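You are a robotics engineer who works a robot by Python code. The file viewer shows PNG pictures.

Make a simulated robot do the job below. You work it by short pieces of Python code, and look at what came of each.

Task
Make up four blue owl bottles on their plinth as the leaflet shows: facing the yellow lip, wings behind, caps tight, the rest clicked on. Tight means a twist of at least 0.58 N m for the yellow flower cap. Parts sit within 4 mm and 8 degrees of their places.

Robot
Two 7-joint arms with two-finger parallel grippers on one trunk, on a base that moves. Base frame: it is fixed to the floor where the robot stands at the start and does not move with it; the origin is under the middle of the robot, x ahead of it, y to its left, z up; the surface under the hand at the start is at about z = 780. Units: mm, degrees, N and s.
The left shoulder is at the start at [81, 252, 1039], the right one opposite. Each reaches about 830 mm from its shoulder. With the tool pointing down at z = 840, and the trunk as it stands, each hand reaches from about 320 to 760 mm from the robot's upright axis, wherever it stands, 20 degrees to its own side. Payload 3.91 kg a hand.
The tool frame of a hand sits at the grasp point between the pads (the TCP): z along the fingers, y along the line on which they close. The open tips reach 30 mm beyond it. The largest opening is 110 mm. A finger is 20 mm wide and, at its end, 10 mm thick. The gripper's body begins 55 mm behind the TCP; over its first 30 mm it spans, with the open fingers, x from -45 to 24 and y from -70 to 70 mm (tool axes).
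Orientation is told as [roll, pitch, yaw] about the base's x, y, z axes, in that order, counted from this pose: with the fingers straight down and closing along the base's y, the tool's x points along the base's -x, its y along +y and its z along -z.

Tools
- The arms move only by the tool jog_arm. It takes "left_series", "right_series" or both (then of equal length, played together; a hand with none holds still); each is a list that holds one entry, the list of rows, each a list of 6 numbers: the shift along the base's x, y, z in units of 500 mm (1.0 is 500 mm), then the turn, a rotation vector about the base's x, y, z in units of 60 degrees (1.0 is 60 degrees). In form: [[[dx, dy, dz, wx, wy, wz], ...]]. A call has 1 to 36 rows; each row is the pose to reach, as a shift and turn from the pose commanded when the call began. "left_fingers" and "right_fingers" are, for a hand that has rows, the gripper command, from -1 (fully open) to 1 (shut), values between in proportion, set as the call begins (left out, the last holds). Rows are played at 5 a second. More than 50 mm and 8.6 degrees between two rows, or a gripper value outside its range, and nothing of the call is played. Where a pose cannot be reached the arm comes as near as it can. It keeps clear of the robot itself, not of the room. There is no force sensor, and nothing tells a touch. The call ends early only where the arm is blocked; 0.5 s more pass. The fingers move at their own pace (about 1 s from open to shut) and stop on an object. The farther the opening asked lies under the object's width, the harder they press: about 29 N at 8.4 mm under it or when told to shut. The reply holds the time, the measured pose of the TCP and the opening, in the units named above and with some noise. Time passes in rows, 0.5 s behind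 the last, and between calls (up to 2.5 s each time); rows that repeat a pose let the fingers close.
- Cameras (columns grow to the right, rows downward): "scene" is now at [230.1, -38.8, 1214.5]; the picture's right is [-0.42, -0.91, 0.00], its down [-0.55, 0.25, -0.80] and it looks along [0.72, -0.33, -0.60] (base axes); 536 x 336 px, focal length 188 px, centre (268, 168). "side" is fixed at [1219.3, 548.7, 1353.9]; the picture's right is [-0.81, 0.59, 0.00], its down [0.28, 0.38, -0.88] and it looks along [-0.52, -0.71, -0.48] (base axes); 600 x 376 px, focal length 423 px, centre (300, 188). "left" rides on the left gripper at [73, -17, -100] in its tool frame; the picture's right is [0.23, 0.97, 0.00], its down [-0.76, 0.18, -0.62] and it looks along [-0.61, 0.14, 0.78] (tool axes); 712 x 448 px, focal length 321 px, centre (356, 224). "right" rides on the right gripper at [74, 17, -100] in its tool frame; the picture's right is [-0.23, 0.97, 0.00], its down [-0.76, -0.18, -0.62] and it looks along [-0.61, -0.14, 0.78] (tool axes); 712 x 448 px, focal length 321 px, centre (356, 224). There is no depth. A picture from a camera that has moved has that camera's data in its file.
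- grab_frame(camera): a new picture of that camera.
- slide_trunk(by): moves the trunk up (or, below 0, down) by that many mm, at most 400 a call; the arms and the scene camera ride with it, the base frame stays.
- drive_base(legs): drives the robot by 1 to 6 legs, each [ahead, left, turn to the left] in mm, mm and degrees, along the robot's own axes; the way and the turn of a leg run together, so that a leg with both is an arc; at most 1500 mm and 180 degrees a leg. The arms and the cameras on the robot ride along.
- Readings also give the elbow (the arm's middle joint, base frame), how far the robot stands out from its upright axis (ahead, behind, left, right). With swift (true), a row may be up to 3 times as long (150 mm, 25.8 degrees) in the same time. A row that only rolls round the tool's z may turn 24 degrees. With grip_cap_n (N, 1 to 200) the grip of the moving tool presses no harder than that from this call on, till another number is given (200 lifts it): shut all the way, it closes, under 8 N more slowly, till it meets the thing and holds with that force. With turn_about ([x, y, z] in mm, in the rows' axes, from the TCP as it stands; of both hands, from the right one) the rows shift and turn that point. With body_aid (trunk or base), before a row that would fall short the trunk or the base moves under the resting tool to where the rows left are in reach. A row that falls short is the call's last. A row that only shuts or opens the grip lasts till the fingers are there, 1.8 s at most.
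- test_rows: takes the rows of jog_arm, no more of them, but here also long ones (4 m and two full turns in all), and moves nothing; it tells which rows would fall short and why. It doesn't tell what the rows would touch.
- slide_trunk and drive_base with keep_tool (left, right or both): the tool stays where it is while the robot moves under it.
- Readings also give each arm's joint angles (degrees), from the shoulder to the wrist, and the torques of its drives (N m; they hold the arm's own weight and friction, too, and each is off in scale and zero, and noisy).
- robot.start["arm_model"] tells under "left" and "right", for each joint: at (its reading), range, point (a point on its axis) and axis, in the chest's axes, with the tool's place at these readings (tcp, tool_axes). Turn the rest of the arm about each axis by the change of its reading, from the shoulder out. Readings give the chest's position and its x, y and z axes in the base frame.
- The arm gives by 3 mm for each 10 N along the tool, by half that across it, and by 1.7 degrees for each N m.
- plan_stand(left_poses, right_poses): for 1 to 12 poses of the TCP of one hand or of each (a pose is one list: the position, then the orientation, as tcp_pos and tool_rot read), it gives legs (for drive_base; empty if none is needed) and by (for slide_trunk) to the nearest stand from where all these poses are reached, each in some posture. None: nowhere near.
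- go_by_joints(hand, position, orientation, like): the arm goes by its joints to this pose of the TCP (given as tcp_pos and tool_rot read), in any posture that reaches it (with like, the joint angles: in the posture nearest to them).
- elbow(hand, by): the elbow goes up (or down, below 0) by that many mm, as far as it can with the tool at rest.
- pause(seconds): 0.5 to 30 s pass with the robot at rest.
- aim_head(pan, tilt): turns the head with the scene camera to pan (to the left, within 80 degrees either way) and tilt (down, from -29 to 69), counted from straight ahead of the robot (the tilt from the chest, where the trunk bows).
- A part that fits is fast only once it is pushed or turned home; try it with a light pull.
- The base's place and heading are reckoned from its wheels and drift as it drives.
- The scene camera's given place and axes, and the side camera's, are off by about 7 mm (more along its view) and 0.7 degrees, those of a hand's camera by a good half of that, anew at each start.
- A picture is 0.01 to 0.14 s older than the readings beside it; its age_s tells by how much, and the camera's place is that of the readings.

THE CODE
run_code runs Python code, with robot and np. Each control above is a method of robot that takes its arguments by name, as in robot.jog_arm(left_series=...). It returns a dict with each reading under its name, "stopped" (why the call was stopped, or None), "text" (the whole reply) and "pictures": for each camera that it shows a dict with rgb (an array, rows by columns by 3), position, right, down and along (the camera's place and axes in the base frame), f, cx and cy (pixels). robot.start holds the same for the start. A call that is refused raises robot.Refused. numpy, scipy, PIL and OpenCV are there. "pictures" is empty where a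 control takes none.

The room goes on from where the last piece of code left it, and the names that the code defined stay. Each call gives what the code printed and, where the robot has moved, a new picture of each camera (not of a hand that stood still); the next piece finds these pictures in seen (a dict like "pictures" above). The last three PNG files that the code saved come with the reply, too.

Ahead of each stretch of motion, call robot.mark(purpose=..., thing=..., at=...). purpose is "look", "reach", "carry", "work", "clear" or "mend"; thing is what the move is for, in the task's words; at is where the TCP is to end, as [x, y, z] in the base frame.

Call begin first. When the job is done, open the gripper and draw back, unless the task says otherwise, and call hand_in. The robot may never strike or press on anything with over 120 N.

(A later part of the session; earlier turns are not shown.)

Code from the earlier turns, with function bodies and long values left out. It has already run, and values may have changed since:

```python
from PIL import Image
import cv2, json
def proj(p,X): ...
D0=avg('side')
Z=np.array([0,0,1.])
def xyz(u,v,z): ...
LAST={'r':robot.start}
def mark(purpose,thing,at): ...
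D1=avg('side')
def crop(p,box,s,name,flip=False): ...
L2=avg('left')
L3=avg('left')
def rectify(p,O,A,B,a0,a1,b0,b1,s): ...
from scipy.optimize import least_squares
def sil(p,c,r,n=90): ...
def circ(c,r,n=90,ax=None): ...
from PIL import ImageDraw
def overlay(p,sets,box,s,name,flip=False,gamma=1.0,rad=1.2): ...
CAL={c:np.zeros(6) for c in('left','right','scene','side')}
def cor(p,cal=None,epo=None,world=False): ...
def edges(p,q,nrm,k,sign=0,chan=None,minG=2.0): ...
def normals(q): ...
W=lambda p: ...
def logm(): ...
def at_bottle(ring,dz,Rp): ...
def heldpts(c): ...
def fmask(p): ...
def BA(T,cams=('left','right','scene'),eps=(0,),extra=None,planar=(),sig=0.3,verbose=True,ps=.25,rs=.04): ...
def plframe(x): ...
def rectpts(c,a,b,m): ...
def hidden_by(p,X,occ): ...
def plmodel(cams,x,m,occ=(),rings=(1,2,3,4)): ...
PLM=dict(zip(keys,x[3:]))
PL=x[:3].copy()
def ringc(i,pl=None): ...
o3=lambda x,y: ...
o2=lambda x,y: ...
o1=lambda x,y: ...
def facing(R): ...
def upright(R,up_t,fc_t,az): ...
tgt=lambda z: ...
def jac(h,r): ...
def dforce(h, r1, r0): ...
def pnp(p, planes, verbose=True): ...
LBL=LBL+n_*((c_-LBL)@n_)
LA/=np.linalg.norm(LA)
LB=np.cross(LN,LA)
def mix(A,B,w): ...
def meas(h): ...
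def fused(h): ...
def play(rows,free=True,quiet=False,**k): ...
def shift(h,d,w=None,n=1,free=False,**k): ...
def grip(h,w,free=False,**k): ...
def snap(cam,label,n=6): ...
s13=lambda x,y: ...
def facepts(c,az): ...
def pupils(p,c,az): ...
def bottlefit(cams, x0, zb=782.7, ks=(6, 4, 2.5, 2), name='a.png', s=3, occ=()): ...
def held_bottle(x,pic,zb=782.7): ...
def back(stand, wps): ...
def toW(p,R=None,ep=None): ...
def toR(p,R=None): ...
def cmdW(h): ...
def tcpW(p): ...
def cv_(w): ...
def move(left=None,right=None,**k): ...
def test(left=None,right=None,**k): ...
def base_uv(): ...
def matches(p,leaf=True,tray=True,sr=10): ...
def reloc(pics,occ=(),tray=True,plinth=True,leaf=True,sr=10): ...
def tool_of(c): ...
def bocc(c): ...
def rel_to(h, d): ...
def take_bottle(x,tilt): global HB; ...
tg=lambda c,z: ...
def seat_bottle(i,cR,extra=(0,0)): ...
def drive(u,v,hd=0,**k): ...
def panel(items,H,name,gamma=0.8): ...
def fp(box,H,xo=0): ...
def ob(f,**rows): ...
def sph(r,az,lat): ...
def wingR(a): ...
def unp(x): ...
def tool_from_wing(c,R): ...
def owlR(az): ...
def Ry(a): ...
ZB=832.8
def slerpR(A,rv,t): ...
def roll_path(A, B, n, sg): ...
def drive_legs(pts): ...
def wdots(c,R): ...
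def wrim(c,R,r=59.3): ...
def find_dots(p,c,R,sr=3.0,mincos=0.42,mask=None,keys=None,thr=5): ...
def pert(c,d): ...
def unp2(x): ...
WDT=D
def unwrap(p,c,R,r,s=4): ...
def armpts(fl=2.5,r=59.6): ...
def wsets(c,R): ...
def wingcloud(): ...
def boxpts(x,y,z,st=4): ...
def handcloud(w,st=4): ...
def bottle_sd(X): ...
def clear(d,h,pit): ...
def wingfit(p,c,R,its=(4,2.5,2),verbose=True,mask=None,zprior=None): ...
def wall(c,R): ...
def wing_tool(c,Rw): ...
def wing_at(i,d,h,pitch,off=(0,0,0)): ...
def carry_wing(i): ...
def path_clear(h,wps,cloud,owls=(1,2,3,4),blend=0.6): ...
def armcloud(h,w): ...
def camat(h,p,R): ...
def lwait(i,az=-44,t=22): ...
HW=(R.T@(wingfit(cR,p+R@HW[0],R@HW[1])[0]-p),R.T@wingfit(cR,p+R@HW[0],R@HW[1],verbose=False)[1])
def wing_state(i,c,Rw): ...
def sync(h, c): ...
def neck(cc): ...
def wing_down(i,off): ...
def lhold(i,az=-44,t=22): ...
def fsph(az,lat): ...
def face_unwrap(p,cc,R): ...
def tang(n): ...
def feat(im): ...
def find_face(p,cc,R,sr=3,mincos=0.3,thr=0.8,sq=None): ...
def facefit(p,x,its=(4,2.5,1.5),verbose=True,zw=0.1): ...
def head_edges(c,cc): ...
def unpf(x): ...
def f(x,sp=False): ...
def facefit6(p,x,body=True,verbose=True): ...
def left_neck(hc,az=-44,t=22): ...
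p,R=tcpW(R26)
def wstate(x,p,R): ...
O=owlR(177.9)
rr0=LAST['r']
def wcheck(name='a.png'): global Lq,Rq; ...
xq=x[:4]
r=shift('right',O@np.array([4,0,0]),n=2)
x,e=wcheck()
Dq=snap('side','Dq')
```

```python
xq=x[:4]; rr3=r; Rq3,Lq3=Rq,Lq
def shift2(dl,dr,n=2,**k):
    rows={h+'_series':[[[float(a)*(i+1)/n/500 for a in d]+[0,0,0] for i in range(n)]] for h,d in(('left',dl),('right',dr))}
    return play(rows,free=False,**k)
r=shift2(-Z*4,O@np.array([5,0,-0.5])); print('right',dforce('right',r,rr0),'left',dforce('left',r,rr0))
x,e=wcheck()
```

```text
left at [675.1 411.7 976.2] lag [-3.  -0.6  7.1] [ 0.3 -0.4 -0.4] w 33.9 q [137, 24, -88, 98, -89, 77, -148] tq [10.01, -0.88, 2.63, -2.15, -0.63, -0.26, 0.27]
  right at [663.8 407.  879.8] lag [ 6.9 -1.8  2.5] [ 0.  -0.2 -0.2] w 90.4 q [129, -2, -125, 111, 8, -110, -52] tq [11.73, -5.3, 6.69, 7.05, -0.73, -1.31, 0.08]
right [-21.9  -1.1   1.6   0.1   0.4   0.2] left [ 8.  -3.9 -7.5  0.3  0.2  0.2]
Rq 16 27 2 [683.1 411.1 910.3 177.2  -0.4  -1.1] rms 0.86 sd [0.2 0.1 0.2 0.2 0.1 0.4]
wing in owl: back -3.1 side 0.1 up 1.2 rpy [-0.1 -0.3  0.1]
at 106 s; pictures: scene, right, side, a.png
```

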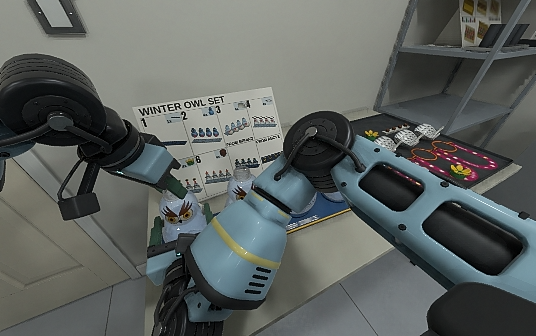

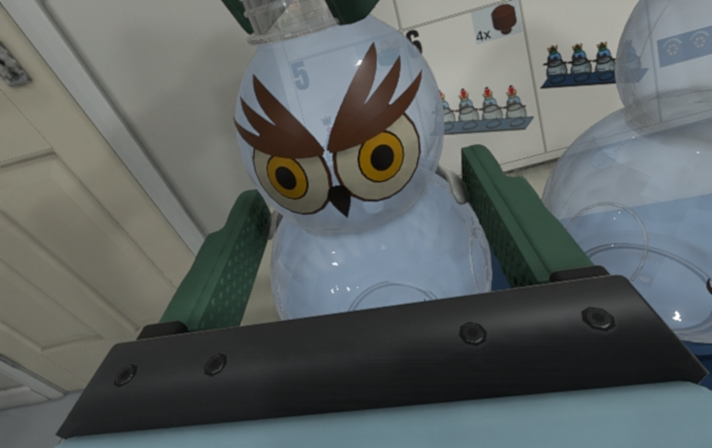

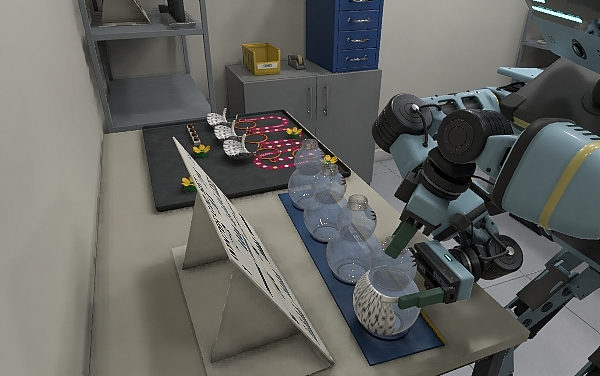

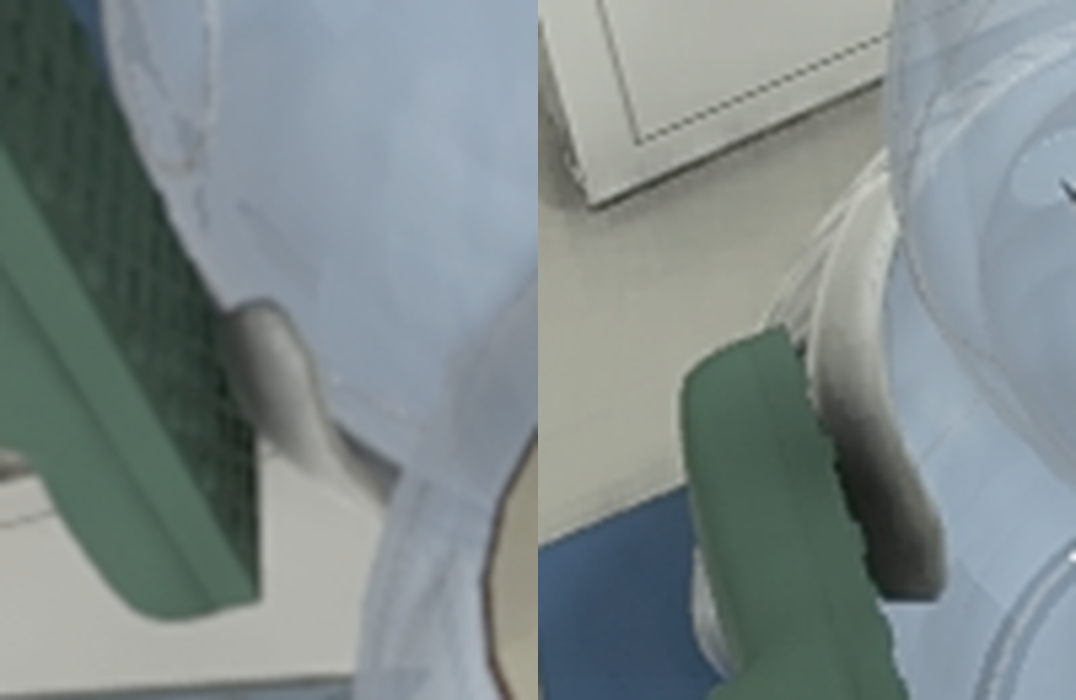

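```python
xq=x[:4]; rr4=r; Rq4,Lq4=Rq,Lq
r=shift('right',O@np.array([-15,0,1.0]),n=4); print('right',dforce('right',r,rr0),'left',dforce('left',r,rr0))
x,e=wcheck()
```

```text
right at [673.1 408.2 879.2] lag [1.2 0.  0.9] [-0.1  0.1 -0. ] w 90.4 q [129, -1, -125, 109, 8, -108, -53] tq [15.15, -0.05, 5.9, 0.24, -0.86, -1.19, 0.03]
right [ 0.6  0.7  0.3  0.   0.2 -0.1] left [ 0.9 -0.3 -7.5 -0.  -0.3  0. ]
Rq 15 24 2 [684.7 411.5 909.5 177.9  -0.4  -0.6] rms 1.02 sd [0.3 0.1 0.2 0.2 0.1 0.4]
wing in owl: back 4.3 side -1.0 up 1.2 rpy [ 0.  -0.6 -0.4]
at 108 s; pictures: scene, right, side, a.png
```

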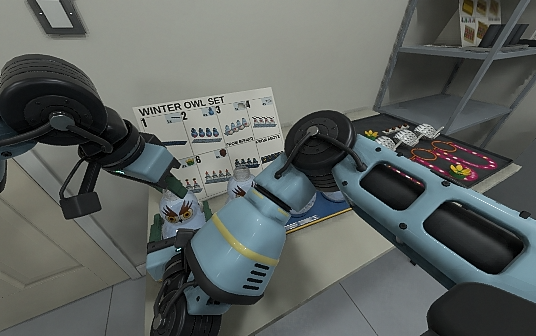

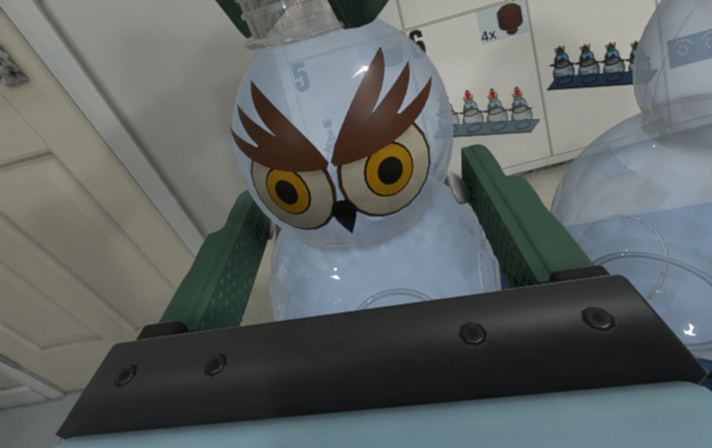

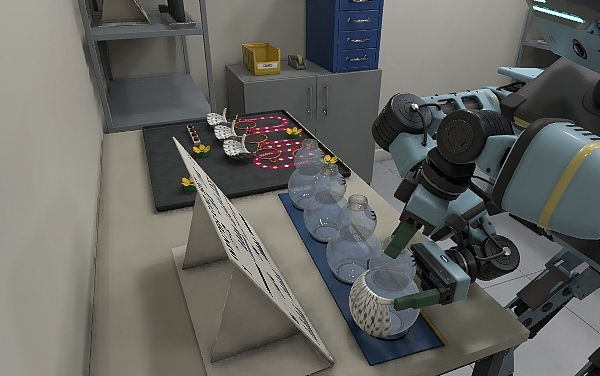

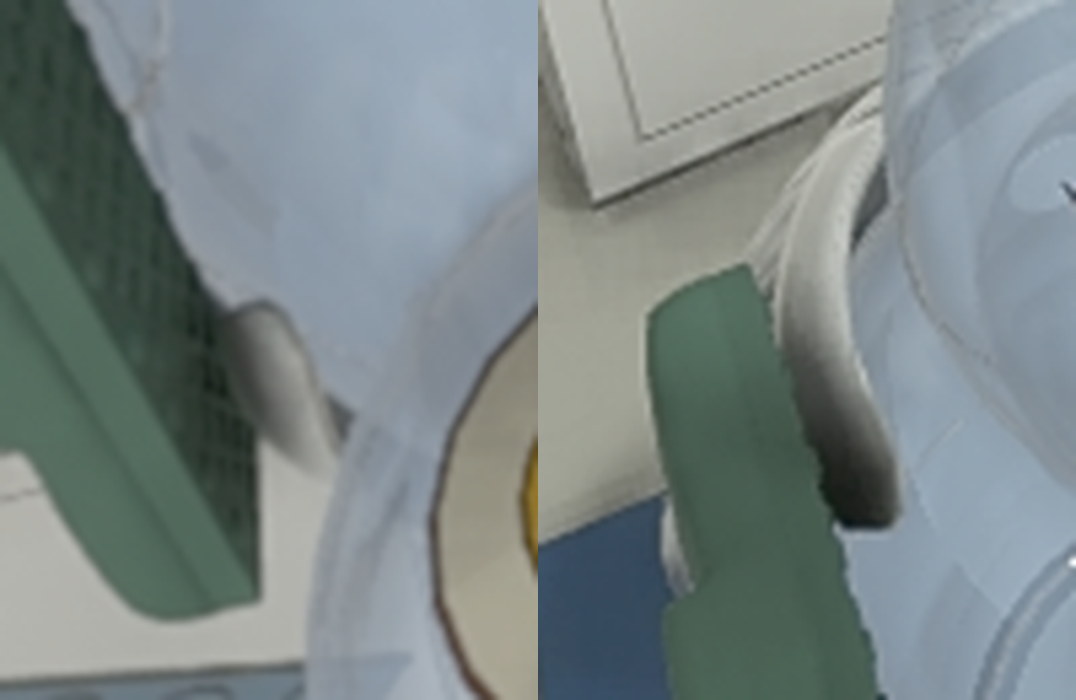

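```python
s_=13.
def leafimg(p,a0,a1,b0,b1):
    im=rectify(W(p),LBL,LA,LB,a0,a1,b0,b1,s_); return (np.clip(im/255.*1.35,0,1)**0.85*255).astype(np.uint8)
P4=leafimg(L2,305,420,160,240); P7=leafimg(L3,205,320,30,110); P3=leafimg(L2,205,320,160,240)
Image.fromarray(P4).save('a.png');Image.fromarray(P7).save('b.png');Image.fromarray(P3).save('c.png')
```

```text
at 108 s; pictures: a.png, b.png, c.png
```

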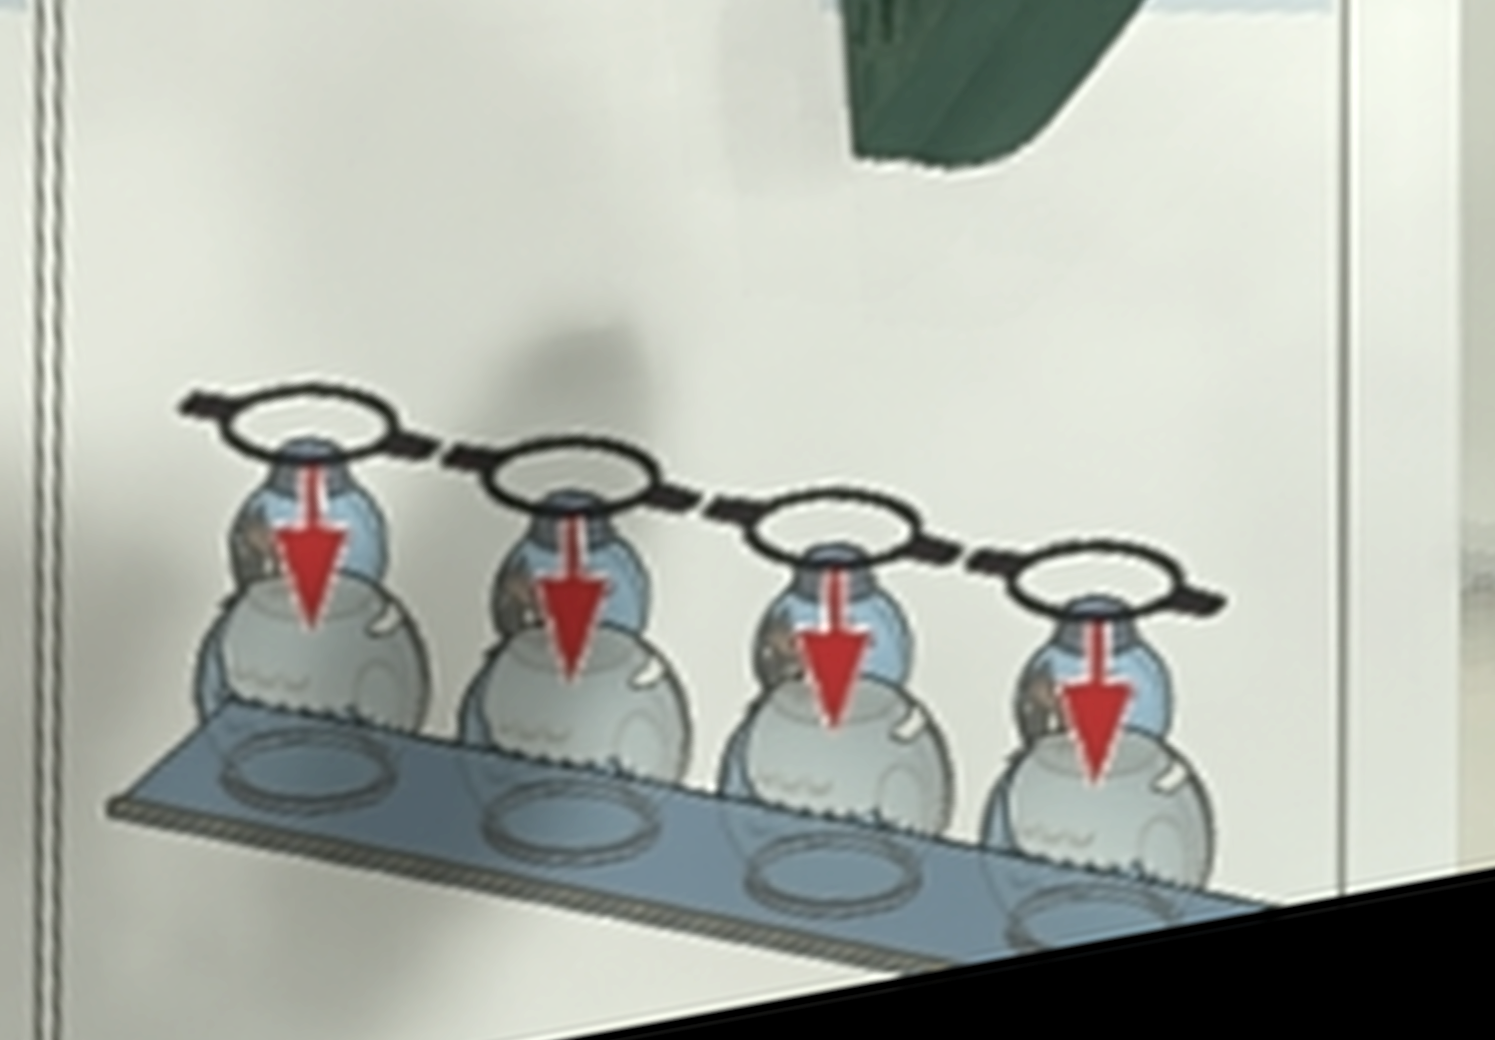

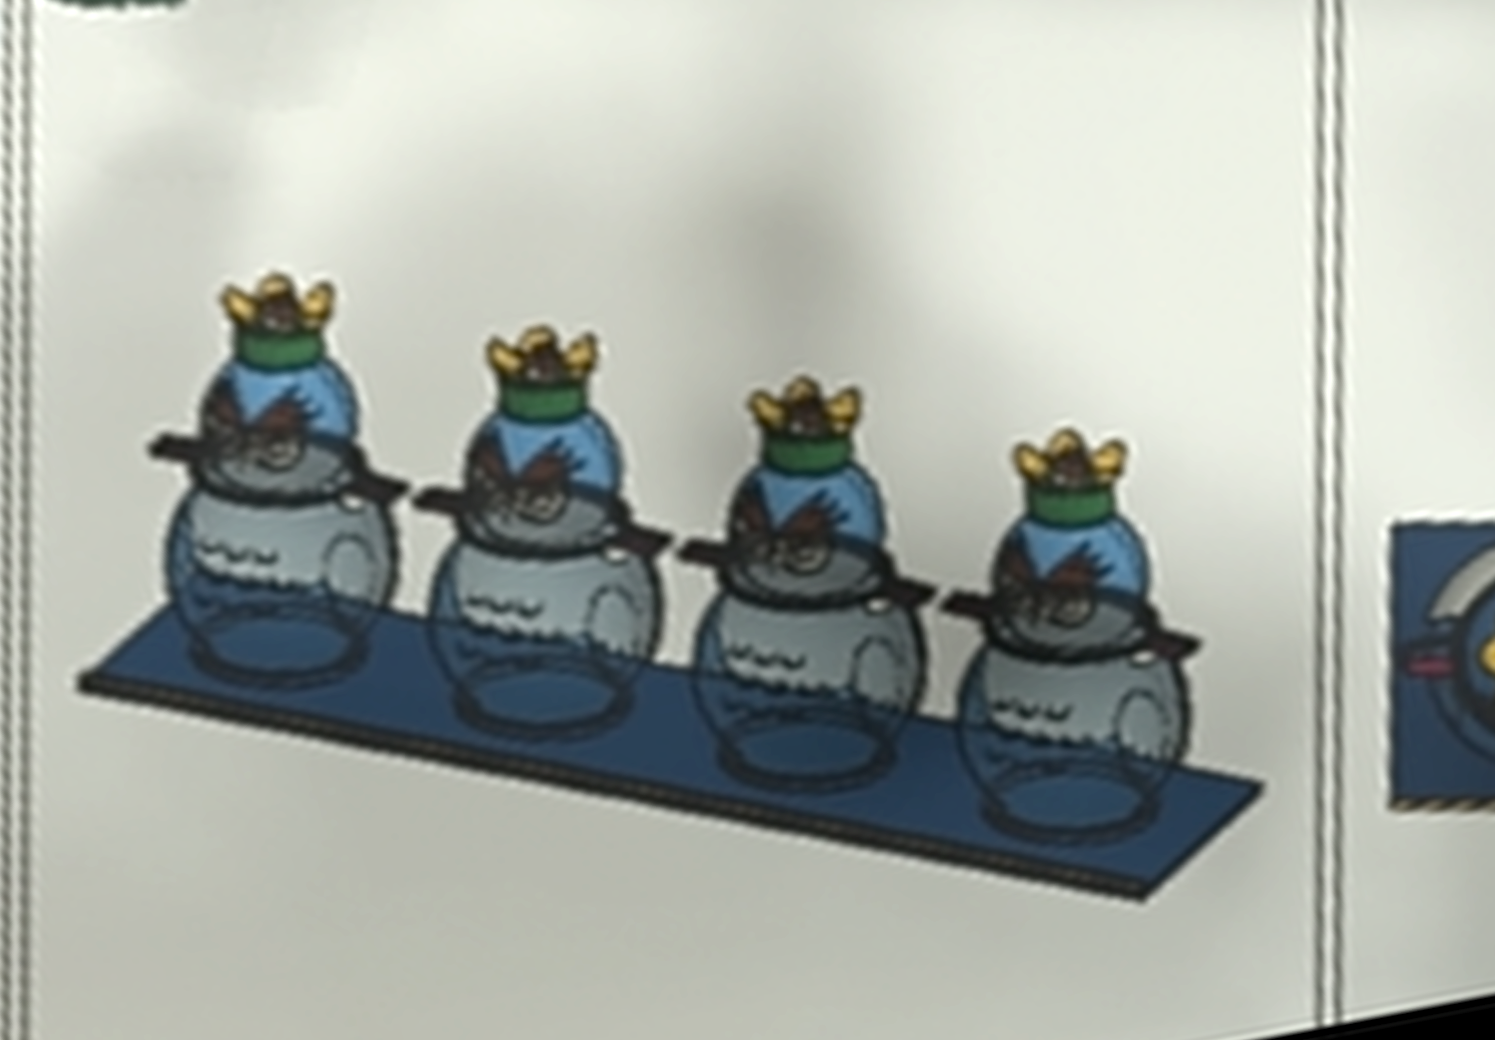

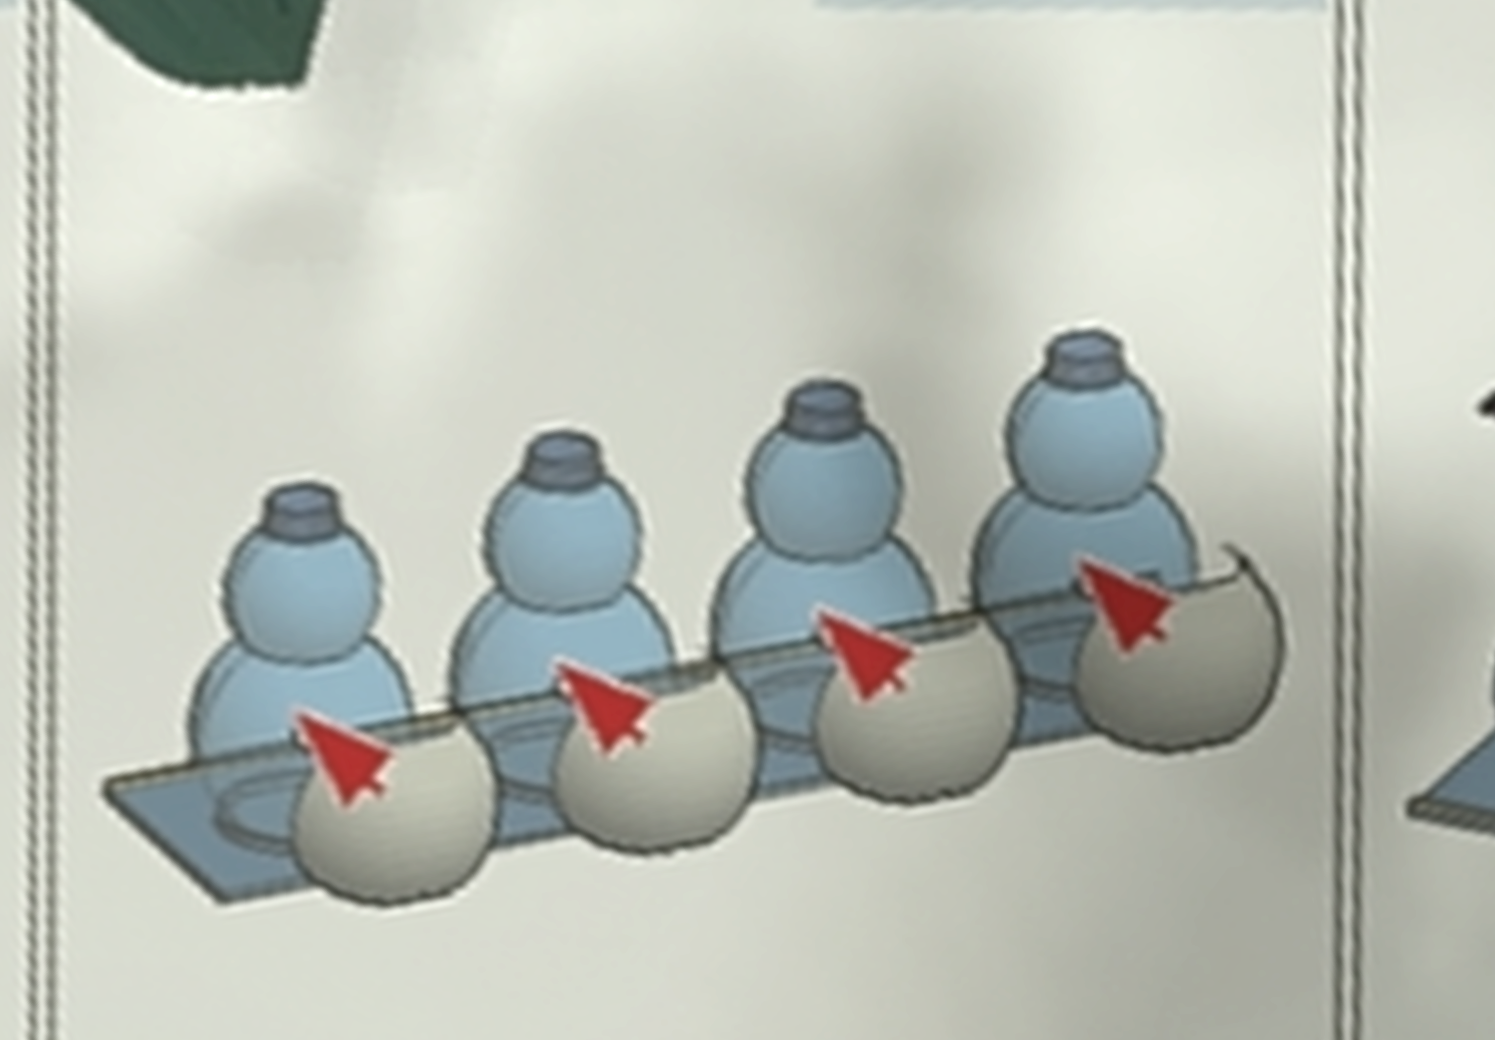

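```python
def stack(P_,o,step,n=4,box=(-170,-420,170,70),up=2.4):
    xs=np.arange(box[0],box[2],1/up);ys=np.arange(box[1],box[3],1/up);X_,Y_=np.meshgrid(xs,ys); out=[]
    for i in range(n): out.append(cv2.remap(P_,(X_+o[0]+i*step[0]).astype(np.float32),(Y_+o[1]+i*step[1]).astype(np.float32),cv2.INTER_CUBIC).astype(float))
    return np.mean(out,0).astype(np.uint8)
def oproj(X,k=2.017,a=25,e=25):   # X in owl frame (x front, y owl's left = picture right), origin at ring centre on the plinth
    a=np.radians(a);e=np.radians(e); xs=X[:,1]*np.cos(a)-X[:,0]*np.sin(a); dep=X[:,0]*np.cos(a)+X[:,1]*np.sin(a)
    return np.stack([k*xs,k*(dep*np.sin(e)-X[:,2]*np.cos(e))],1)
def outline():
    az=np.arange(-74,74.1,3);lo=np.interp(abs(az),[0,8,22,38,52,66,72,74],[-38,-42,-43,-41,-37,-31,-20,-5]);hi=np.interp(abs(az),[0,62,64,68,72,74],[49,49,37,30,18,5])
    aa=np.r_[np.arange(62,105,3),-np.arange(62,105,3)]
    return np.vstack([sph(59.4,az,lo),sph(59.4,az,hi),sph(59.4,aa,48.5+0*aa),sph(59,aa,39+0*aa)])
def draw(im,sets,box=(-170,-420,170,70),up=2.4):
    im=Image.fromarray(im);d=ImageDraw.Draw(im)
    for c,q in zip(('red','lime','yellow','cyan','magenta'),sets):
        for x,y in q: x=(x-box[0])*up;y=(y-box[1])*up; d.ellipse([x-1.5,y-1.5,x+1.5,y+1.5],fill=c)
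    return np.array(im)
t=np.linspace(0,2*np.pi,50)[:,None]; cir=np.hstack([np.cos(t),np.sin(t)])
zb=np.array([0,0,51.3])
sets=[oproj(outline()+zb),np.vstack([oproj(zb[None])+cir*55.6*2.017,oproj(zb[None]+[0,0,76.2])+cir*37.6*2.017]),np.vstack([oproj(circ([0,0,7],43,50)),oproj(circ([0,0,0],43,50)),oproj(circ([0,0,177.7],17,30))])]
Image.fromarray(np.hstack([draw(stack(P4,(309,775),(262.3,52),3),sets),draw(stack(P7,(278,653),(263.8,52)),sets)])).save('a.png')
```

```text
at 108 s; pictures: a.png
```

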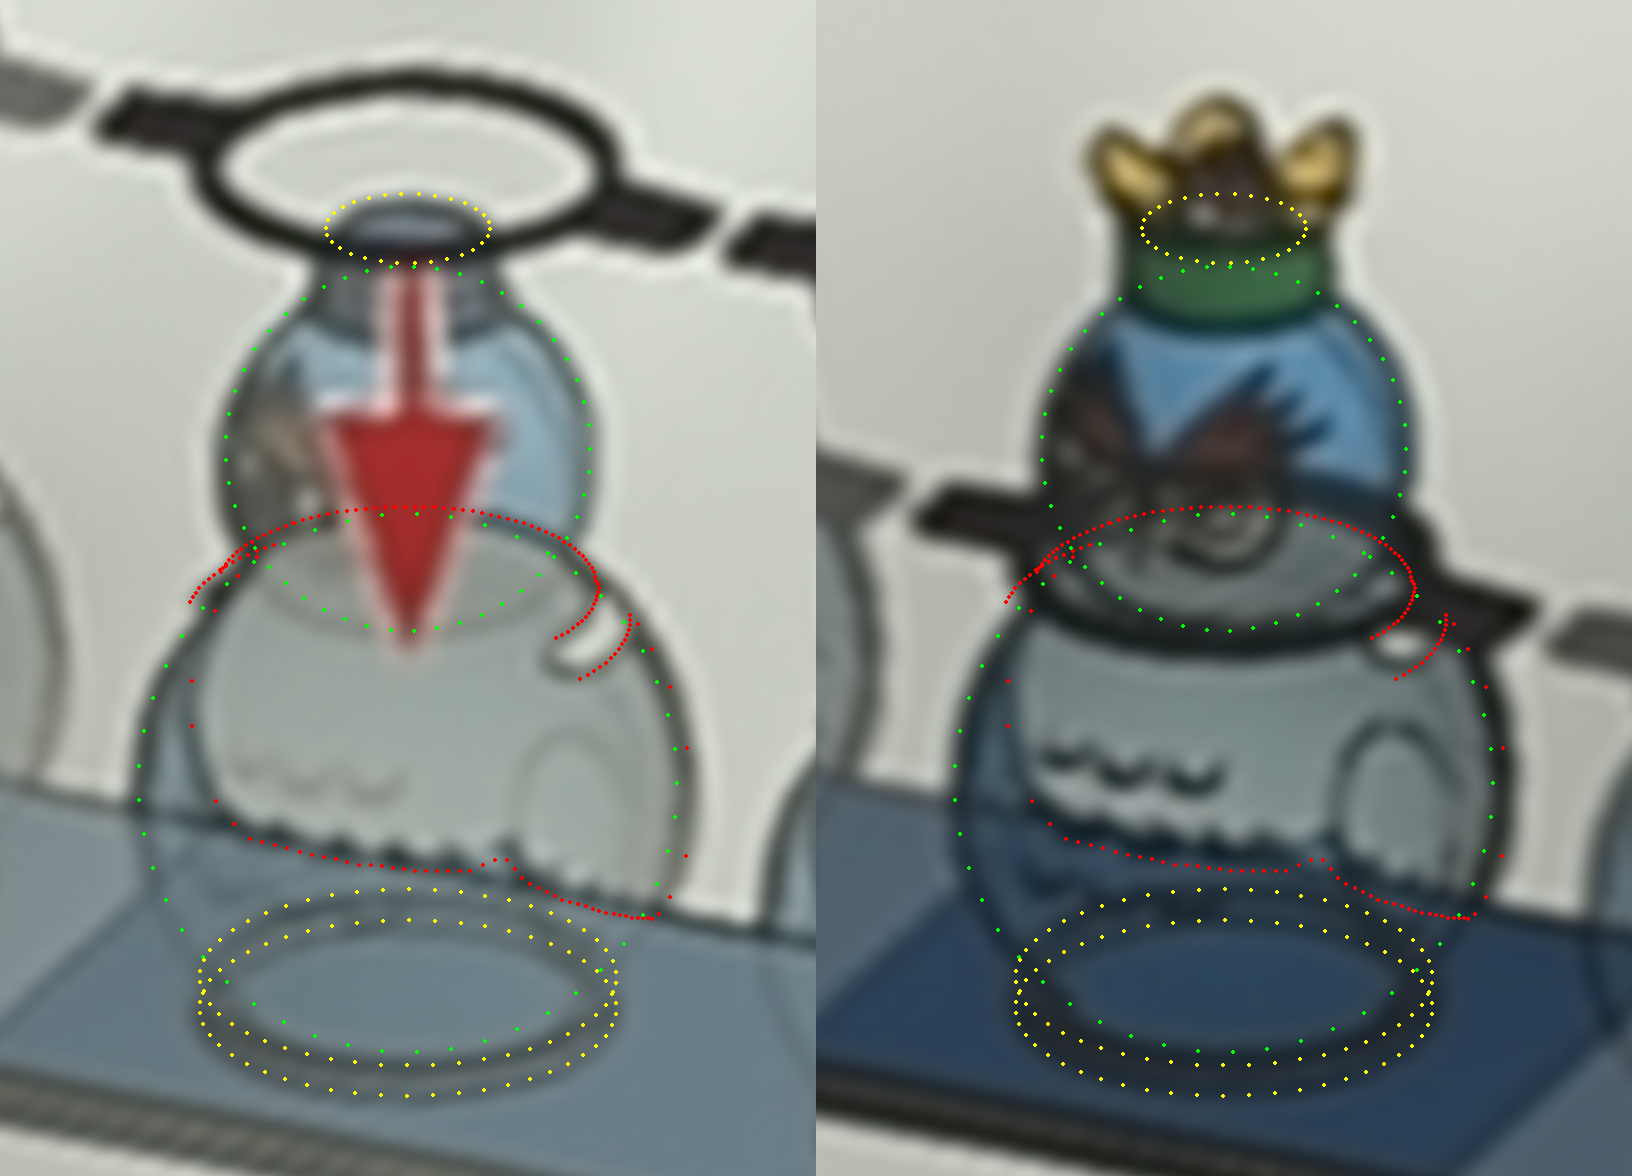

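```python
xq=x[:4]
mark('mend','wings',toR(tcpW(Rq)[0]-O[:,0]*11))
r=shift('right',O@np.array([-11,0.6,-1.0]),n=3); print('right',dforce('right',r,rr0),'left',dforce('left',r,rr0))
x,e=wcheck(); Dq=snap('side','Dq'); crop(Dq,(335,235,455,345),7,'b.png')
```

```text
right at [682.8 406.8 877.5] lag [-0.1 -0.4  0.2] [-0.1 -0.  -0.1] w 90.4 q [130, -1, -126, 108, 8, -106, -52] tq [15.22, 0.1, 5.71, 0.01, -0.97, -1.12, 0.1]
right [ 1.6  0.6 -0.4  0.1  0.   0. ] left [ 1.8 -0.6 -7.3  0.1 -0.  -0.1]
Rq 13 20 0 [683.4 410.9 909.2 177.9  -0.3  -0.1] rms 1.09 sd [0.3 0.1 0.2 0.3 0.2 0.5]
wing in owl: back 15.3 side -0.5 up -0.2 rpy [ 0.1 -0.5 -0.5]
at 109 s; pictures: scene, right, side, a.png, b.png
```

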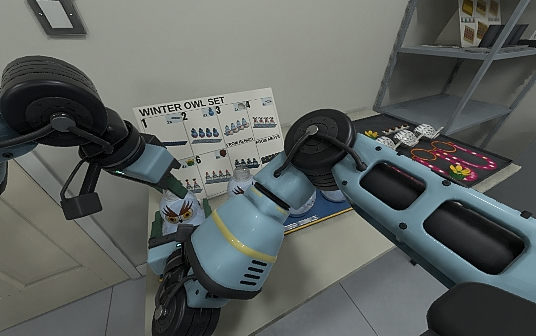

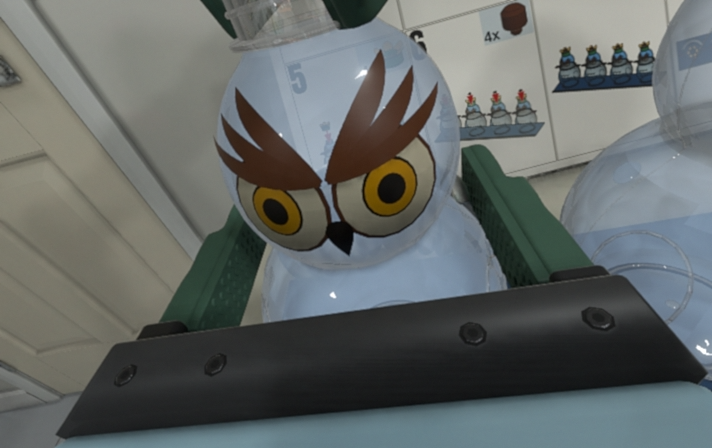

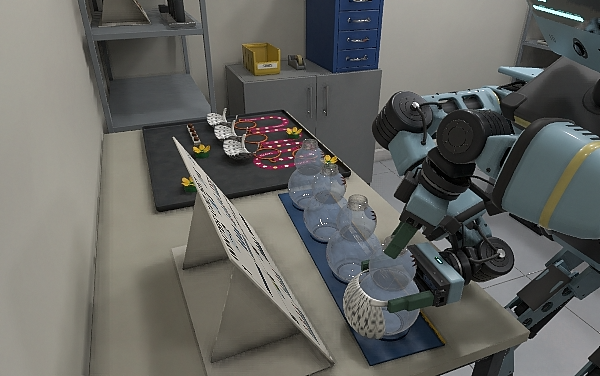

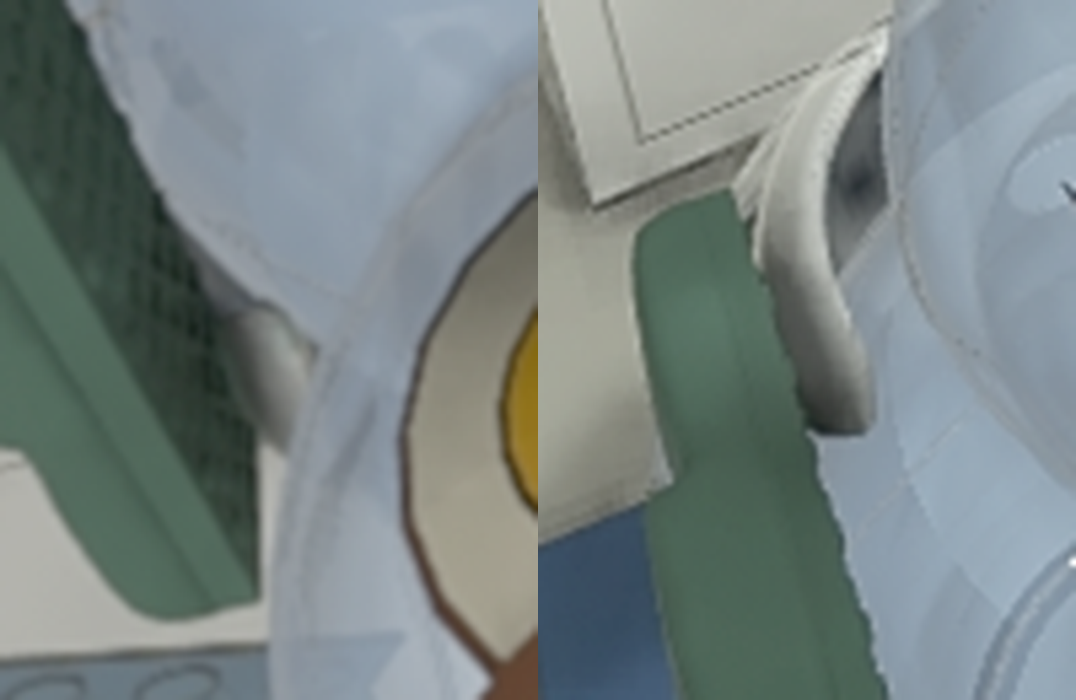

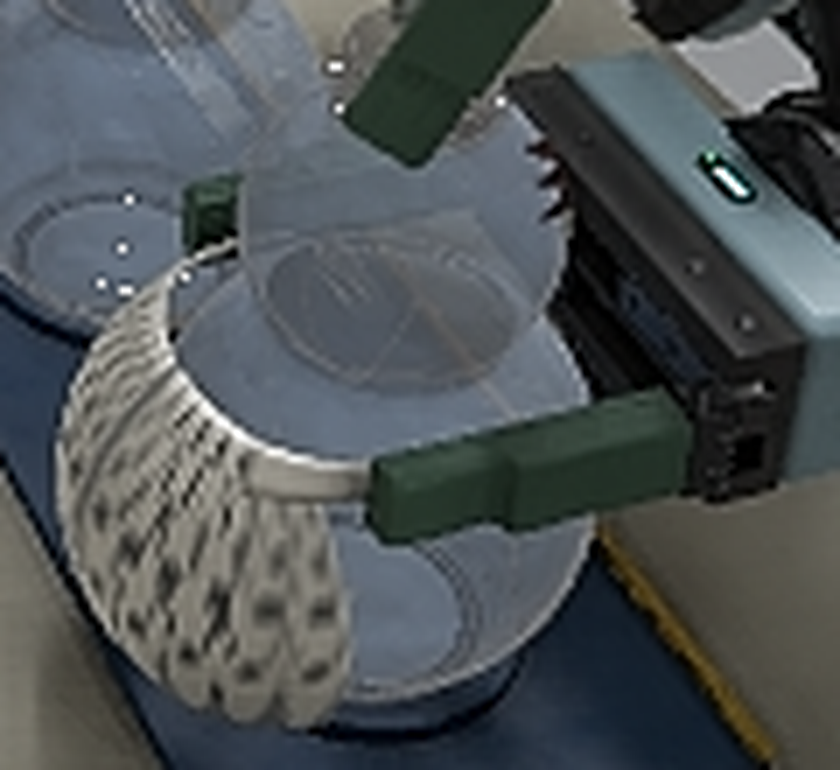

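```python
# side camera: fit its pose to plinth, straps and the standing owls
D1['cam']='side';D1['ep']=1;D1['label']='D1'
def calib_side():
    x=np.zeros(6)
    M=matches(D0,leaf=False,sr=30)
    for k in (5,3,1.5):
        cal=dict(CAL);cal['side']=x; c=cor(D0,cal); E=[]
        for _,X_,keep,kw in plmodel([c],PL,PLM):
            q=proj(c,X_);nn=normals(q);off,ok,_=edges(c,q,nn,k,**kw);ok&=keep;E.append((X_[ok],(q+off[:,None]*nn)[ok],nn[ok]))
        E=[np.vstack(a) for a in zip(*E)]
        def f(x):
            cal['side']=x;c=cor(D0,cal); return np.r_[(proj(c,M[0])-M[1]).ravel()/.4,((proj(c,E[0])-E[1])*E[2]).sum(1)/.3,x/[6,6,10,.7,.7,.7]]
        s=least_squares(f,x,loss='cauchy');x=s.x
    print(len(M[0]),len(E[0]),np.round(x,2),np.median(np.abs(s.fun))); return x
cal=dict(CAL)
s=least_squares(lambda x:np.r_[(proj(cor(D0,dict(CAL,side=x)),np.array([ringc(i)+Z*788 for i in(1,2,3,4)]))-np.array([(385,321),(352,271),(327,233),(308,203)])).ravel(),x/[6,6,10,.7,.7,.7]],np.zeros(6)); print(s.x,s.fun[:8])
def calib_side(x):
    CAL['side']=x; M=matches(D0,leaf=False,sr=12)
    for k in (3,2,1.5):
        c=cor(D0,dict(CAL,side=x)); E=[]
        for _,X_,keep,kw in plmodel([c],PL,PLM):
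            q=proj(c,X_);nn=normals(q);off,ok,_=edges(c,q,nn,k,**kw);ok&=keep;E.append((X_[ok],(q+off[:,None]*nn)[ok],nn[ok]))
        E=[np.vstack(a) for a in zip(*E)]
        def f(x):
            c=cor(D0,dict(CAL,side=x)); return np.r_[(proj(c,M[0])-M[1]).ravel()/.4,((proj(c,E[0])-E[1])*E[2]).sum(1)/.3,x/[6,6,10,.7,.7,.7]]
        s=least_squares(f,x,loss='cauchy');x=s.x
    print(len(M[0]),len(E[0]),np.round(x,2),np.median(np.abs(s.fun))); CAL['side']=x
calib_side(s.x)
Dq=snap('side','Dq',16); cD=W(Dq); p,R=tcpW(Rq); cw,Rw=p+R@HW[0],R@HW[1]
od=np.array([d*60.2/58.6 for d in WDT.values() if d[1]<0])
fing=p+np.array([[x_,-(45.2+y_),z_] for x_ in(-10,10) for y_,z_ in((10,29),(0,30),(17,-45))])@R.T
overlay(cD,[cw+od@Rw.T,cw+outline()@Rw.T,fing,sil(cD,xyz(x[0],x[1],ZB),55.6)],(335,245,445,345),10,'a.png',gamma=0.8,rad=1.6)
```

```text
[ 3.7  1.  -7.  -0.3  0.1 -0.5] [ 0.4  0.1  0.2 -0.   0.1 -0.1 -0.7  0.1]
32 259 [18.1  4.7 -1.8 -0.3 -0.8 -0.3] 0.42736310750825623
at 109 s; pictures: a.png
```

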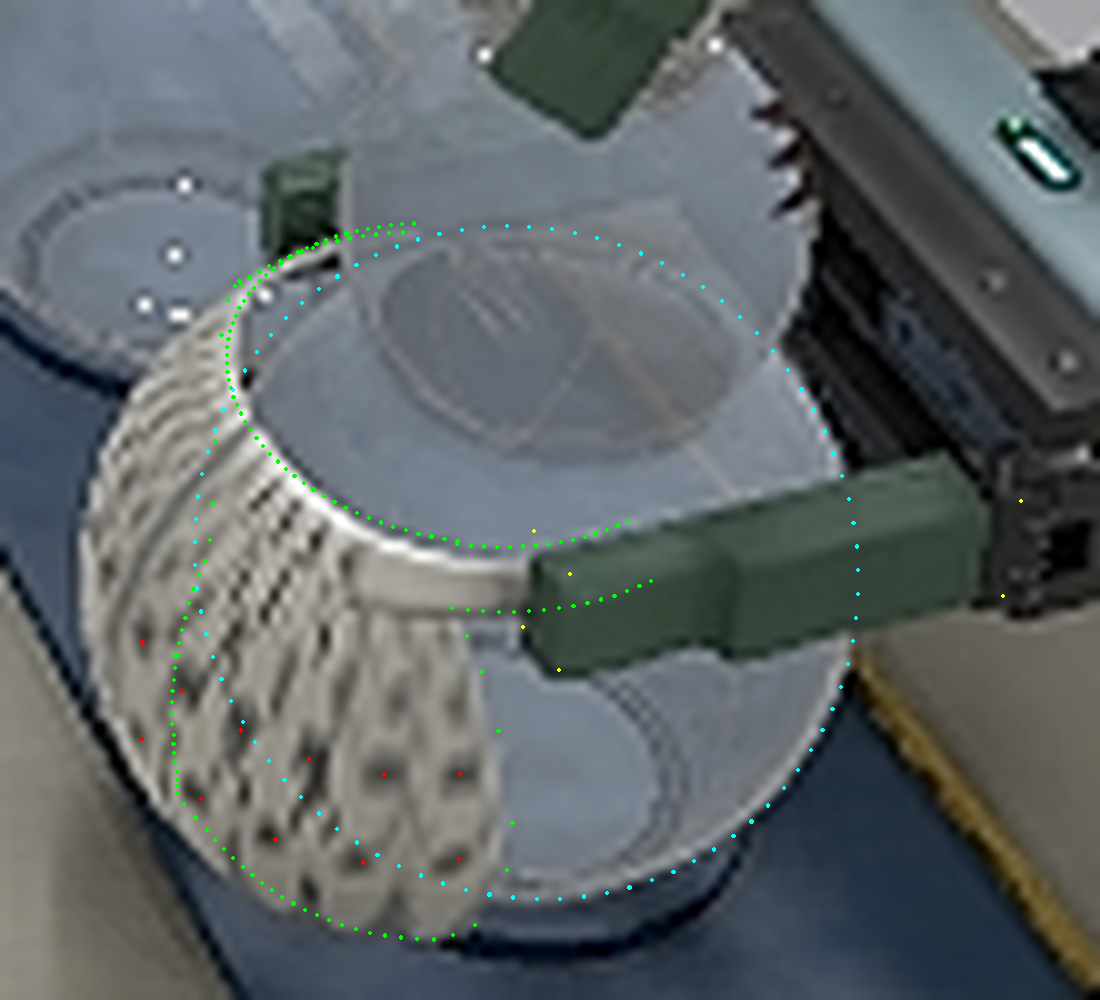

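```python
xq=x[:4]; rr5=LAST['r']
mark('work','wings',toR(tcpW(Rq)[0]+O[:,0]*16))
r=shift2(-Z*4,O@np.array([13.5,0.3,0.3]),n=5); print('right',dforce('right',r,rr0),'left',dforce('left',r,rr0))
x,e=wcheck()
```

```text
left at [676.3 412.  977.3] lag [-1.9 -0.3 12.3] [-0.  -0.8  0.2] w 33.9 q [136, 24, -88, 98, -89, 76, -147] tq [5.87, -1.78, 1.03, 0.62, 0.52, 0.45, 0.16]
  right at [669.1 405.4 878. ] lag [-0.3 -2.1  0.4] [-0.   0.1 -0.1] w 90.4 q [129, -1, -126, 110, 8, -109, -52] tq [14.67, -0.67, 6.15, 0.58, -0.86, -1.4, 0.15]
right [-1.6  1.5 -0.1  0.1 -0.  -0.4] left [  0.5  -1.3 -13.9  -0.   -0.1   0. ]
Rq 15 27 2 [682.2 410.8 909.  178.   -0.5  -0.6] rms 1.03 sd [0.2 0.1 0.2 0.2 0.1 0.4]
wing in owl: back 2.8 side 1.3 up 0.5 rpy [ 0.  -0.6 -0.6]
at 110 s; pictures: scene, right, side, a.png
```

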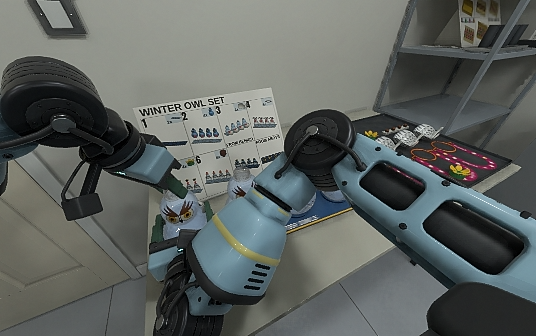

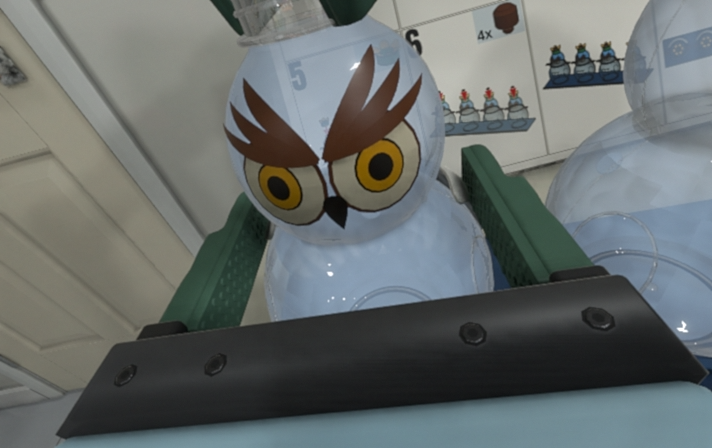

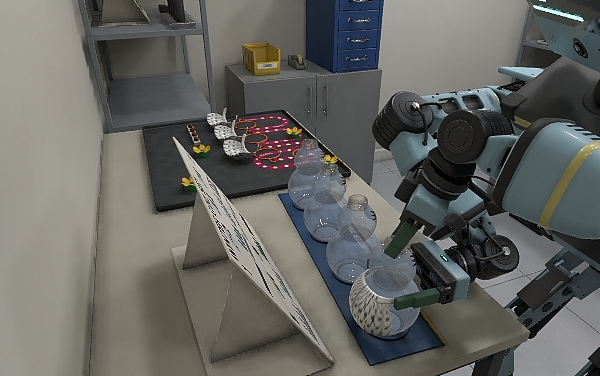

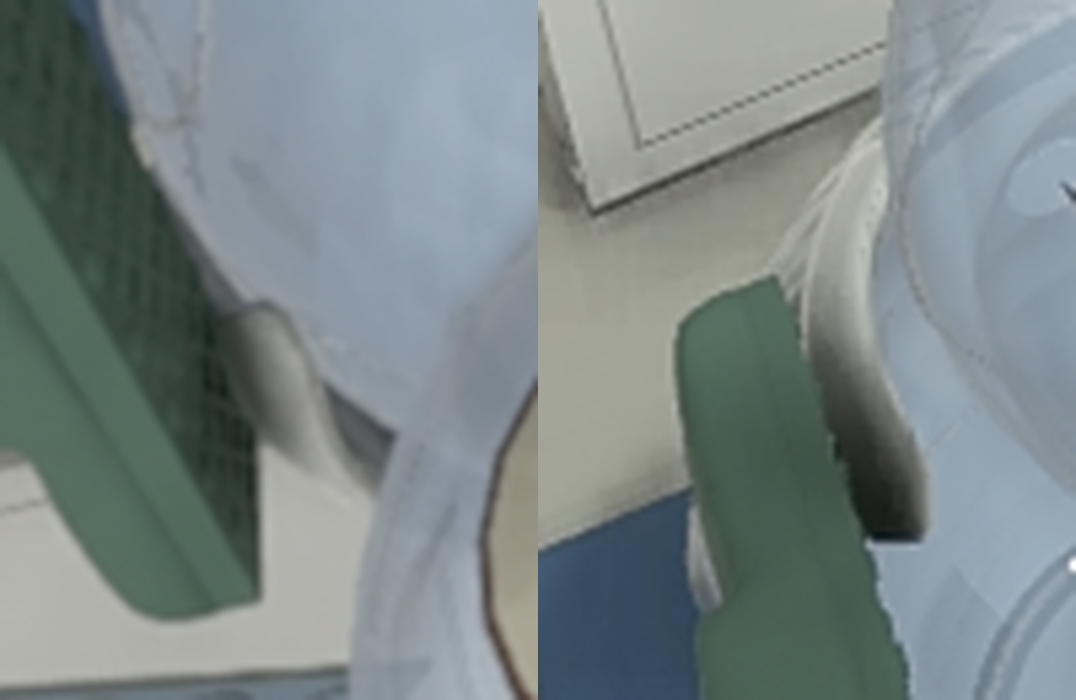

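```python
xq=x[:4]; rr6=LAST['r']
r=shift2(-Z*3,O@np.array([21,-1.0,-1.0]),n=6); print('right',dforce('right',r,rr0),'left',dforce('left',r,rr0))
x,e=wcheck()
Dq=snap('side','Dq',10); cD=W(Dq); p,R=tcpW(Rq); cw,Rw=p+R@HW[0],R@HW[1]
overlay(cD,[cw+od@Rw.T,cw+outline()@Rw.T,rectpts(*plframe(PL),PLM)[0]],(335,245,455,370),8,'b.png',gamma=0.8,rad=1.6)
```

```text
left at [675.8 410.5 976.3] lag [-2.3 -1.8 14.3] [-0.3 -0.5  0. ] w 33.9 q [136, 24, -88, 98, -89, 76, -147] tq [4.48, -1.91, -1.67, -0.47, -0.12, 0.69, 0.13]
  right at [651.1 406.7 878. ] lag [ 2.7 -2.5  1.4] [-0.1 -0.2 -0.2] w 87.7 q [129, -2, -125, 112, 8, -112, -52] tq [12.69, -3.31, 6.05, 2.88, -0.62, -0.94, 0.26]
right [-8.6  2.9 -2.4  0.2  0.  -0.4] left [  5.6  -3.5 -18.9   0.5  -0.    0.1]
Rq 16 31 7 [682.9 409.5 909.4 177.9  -0.2  -0.7] rms 0.76 sd [0.2 0.1 0.2 0.2 0.1 0.4]
wing in owl: back -15.7 side -0.6 up 0.2 rpy [ 0.1 -0.3 -0.7]
at 112 s; pictures: scene, right, side, a.png, b.png
```

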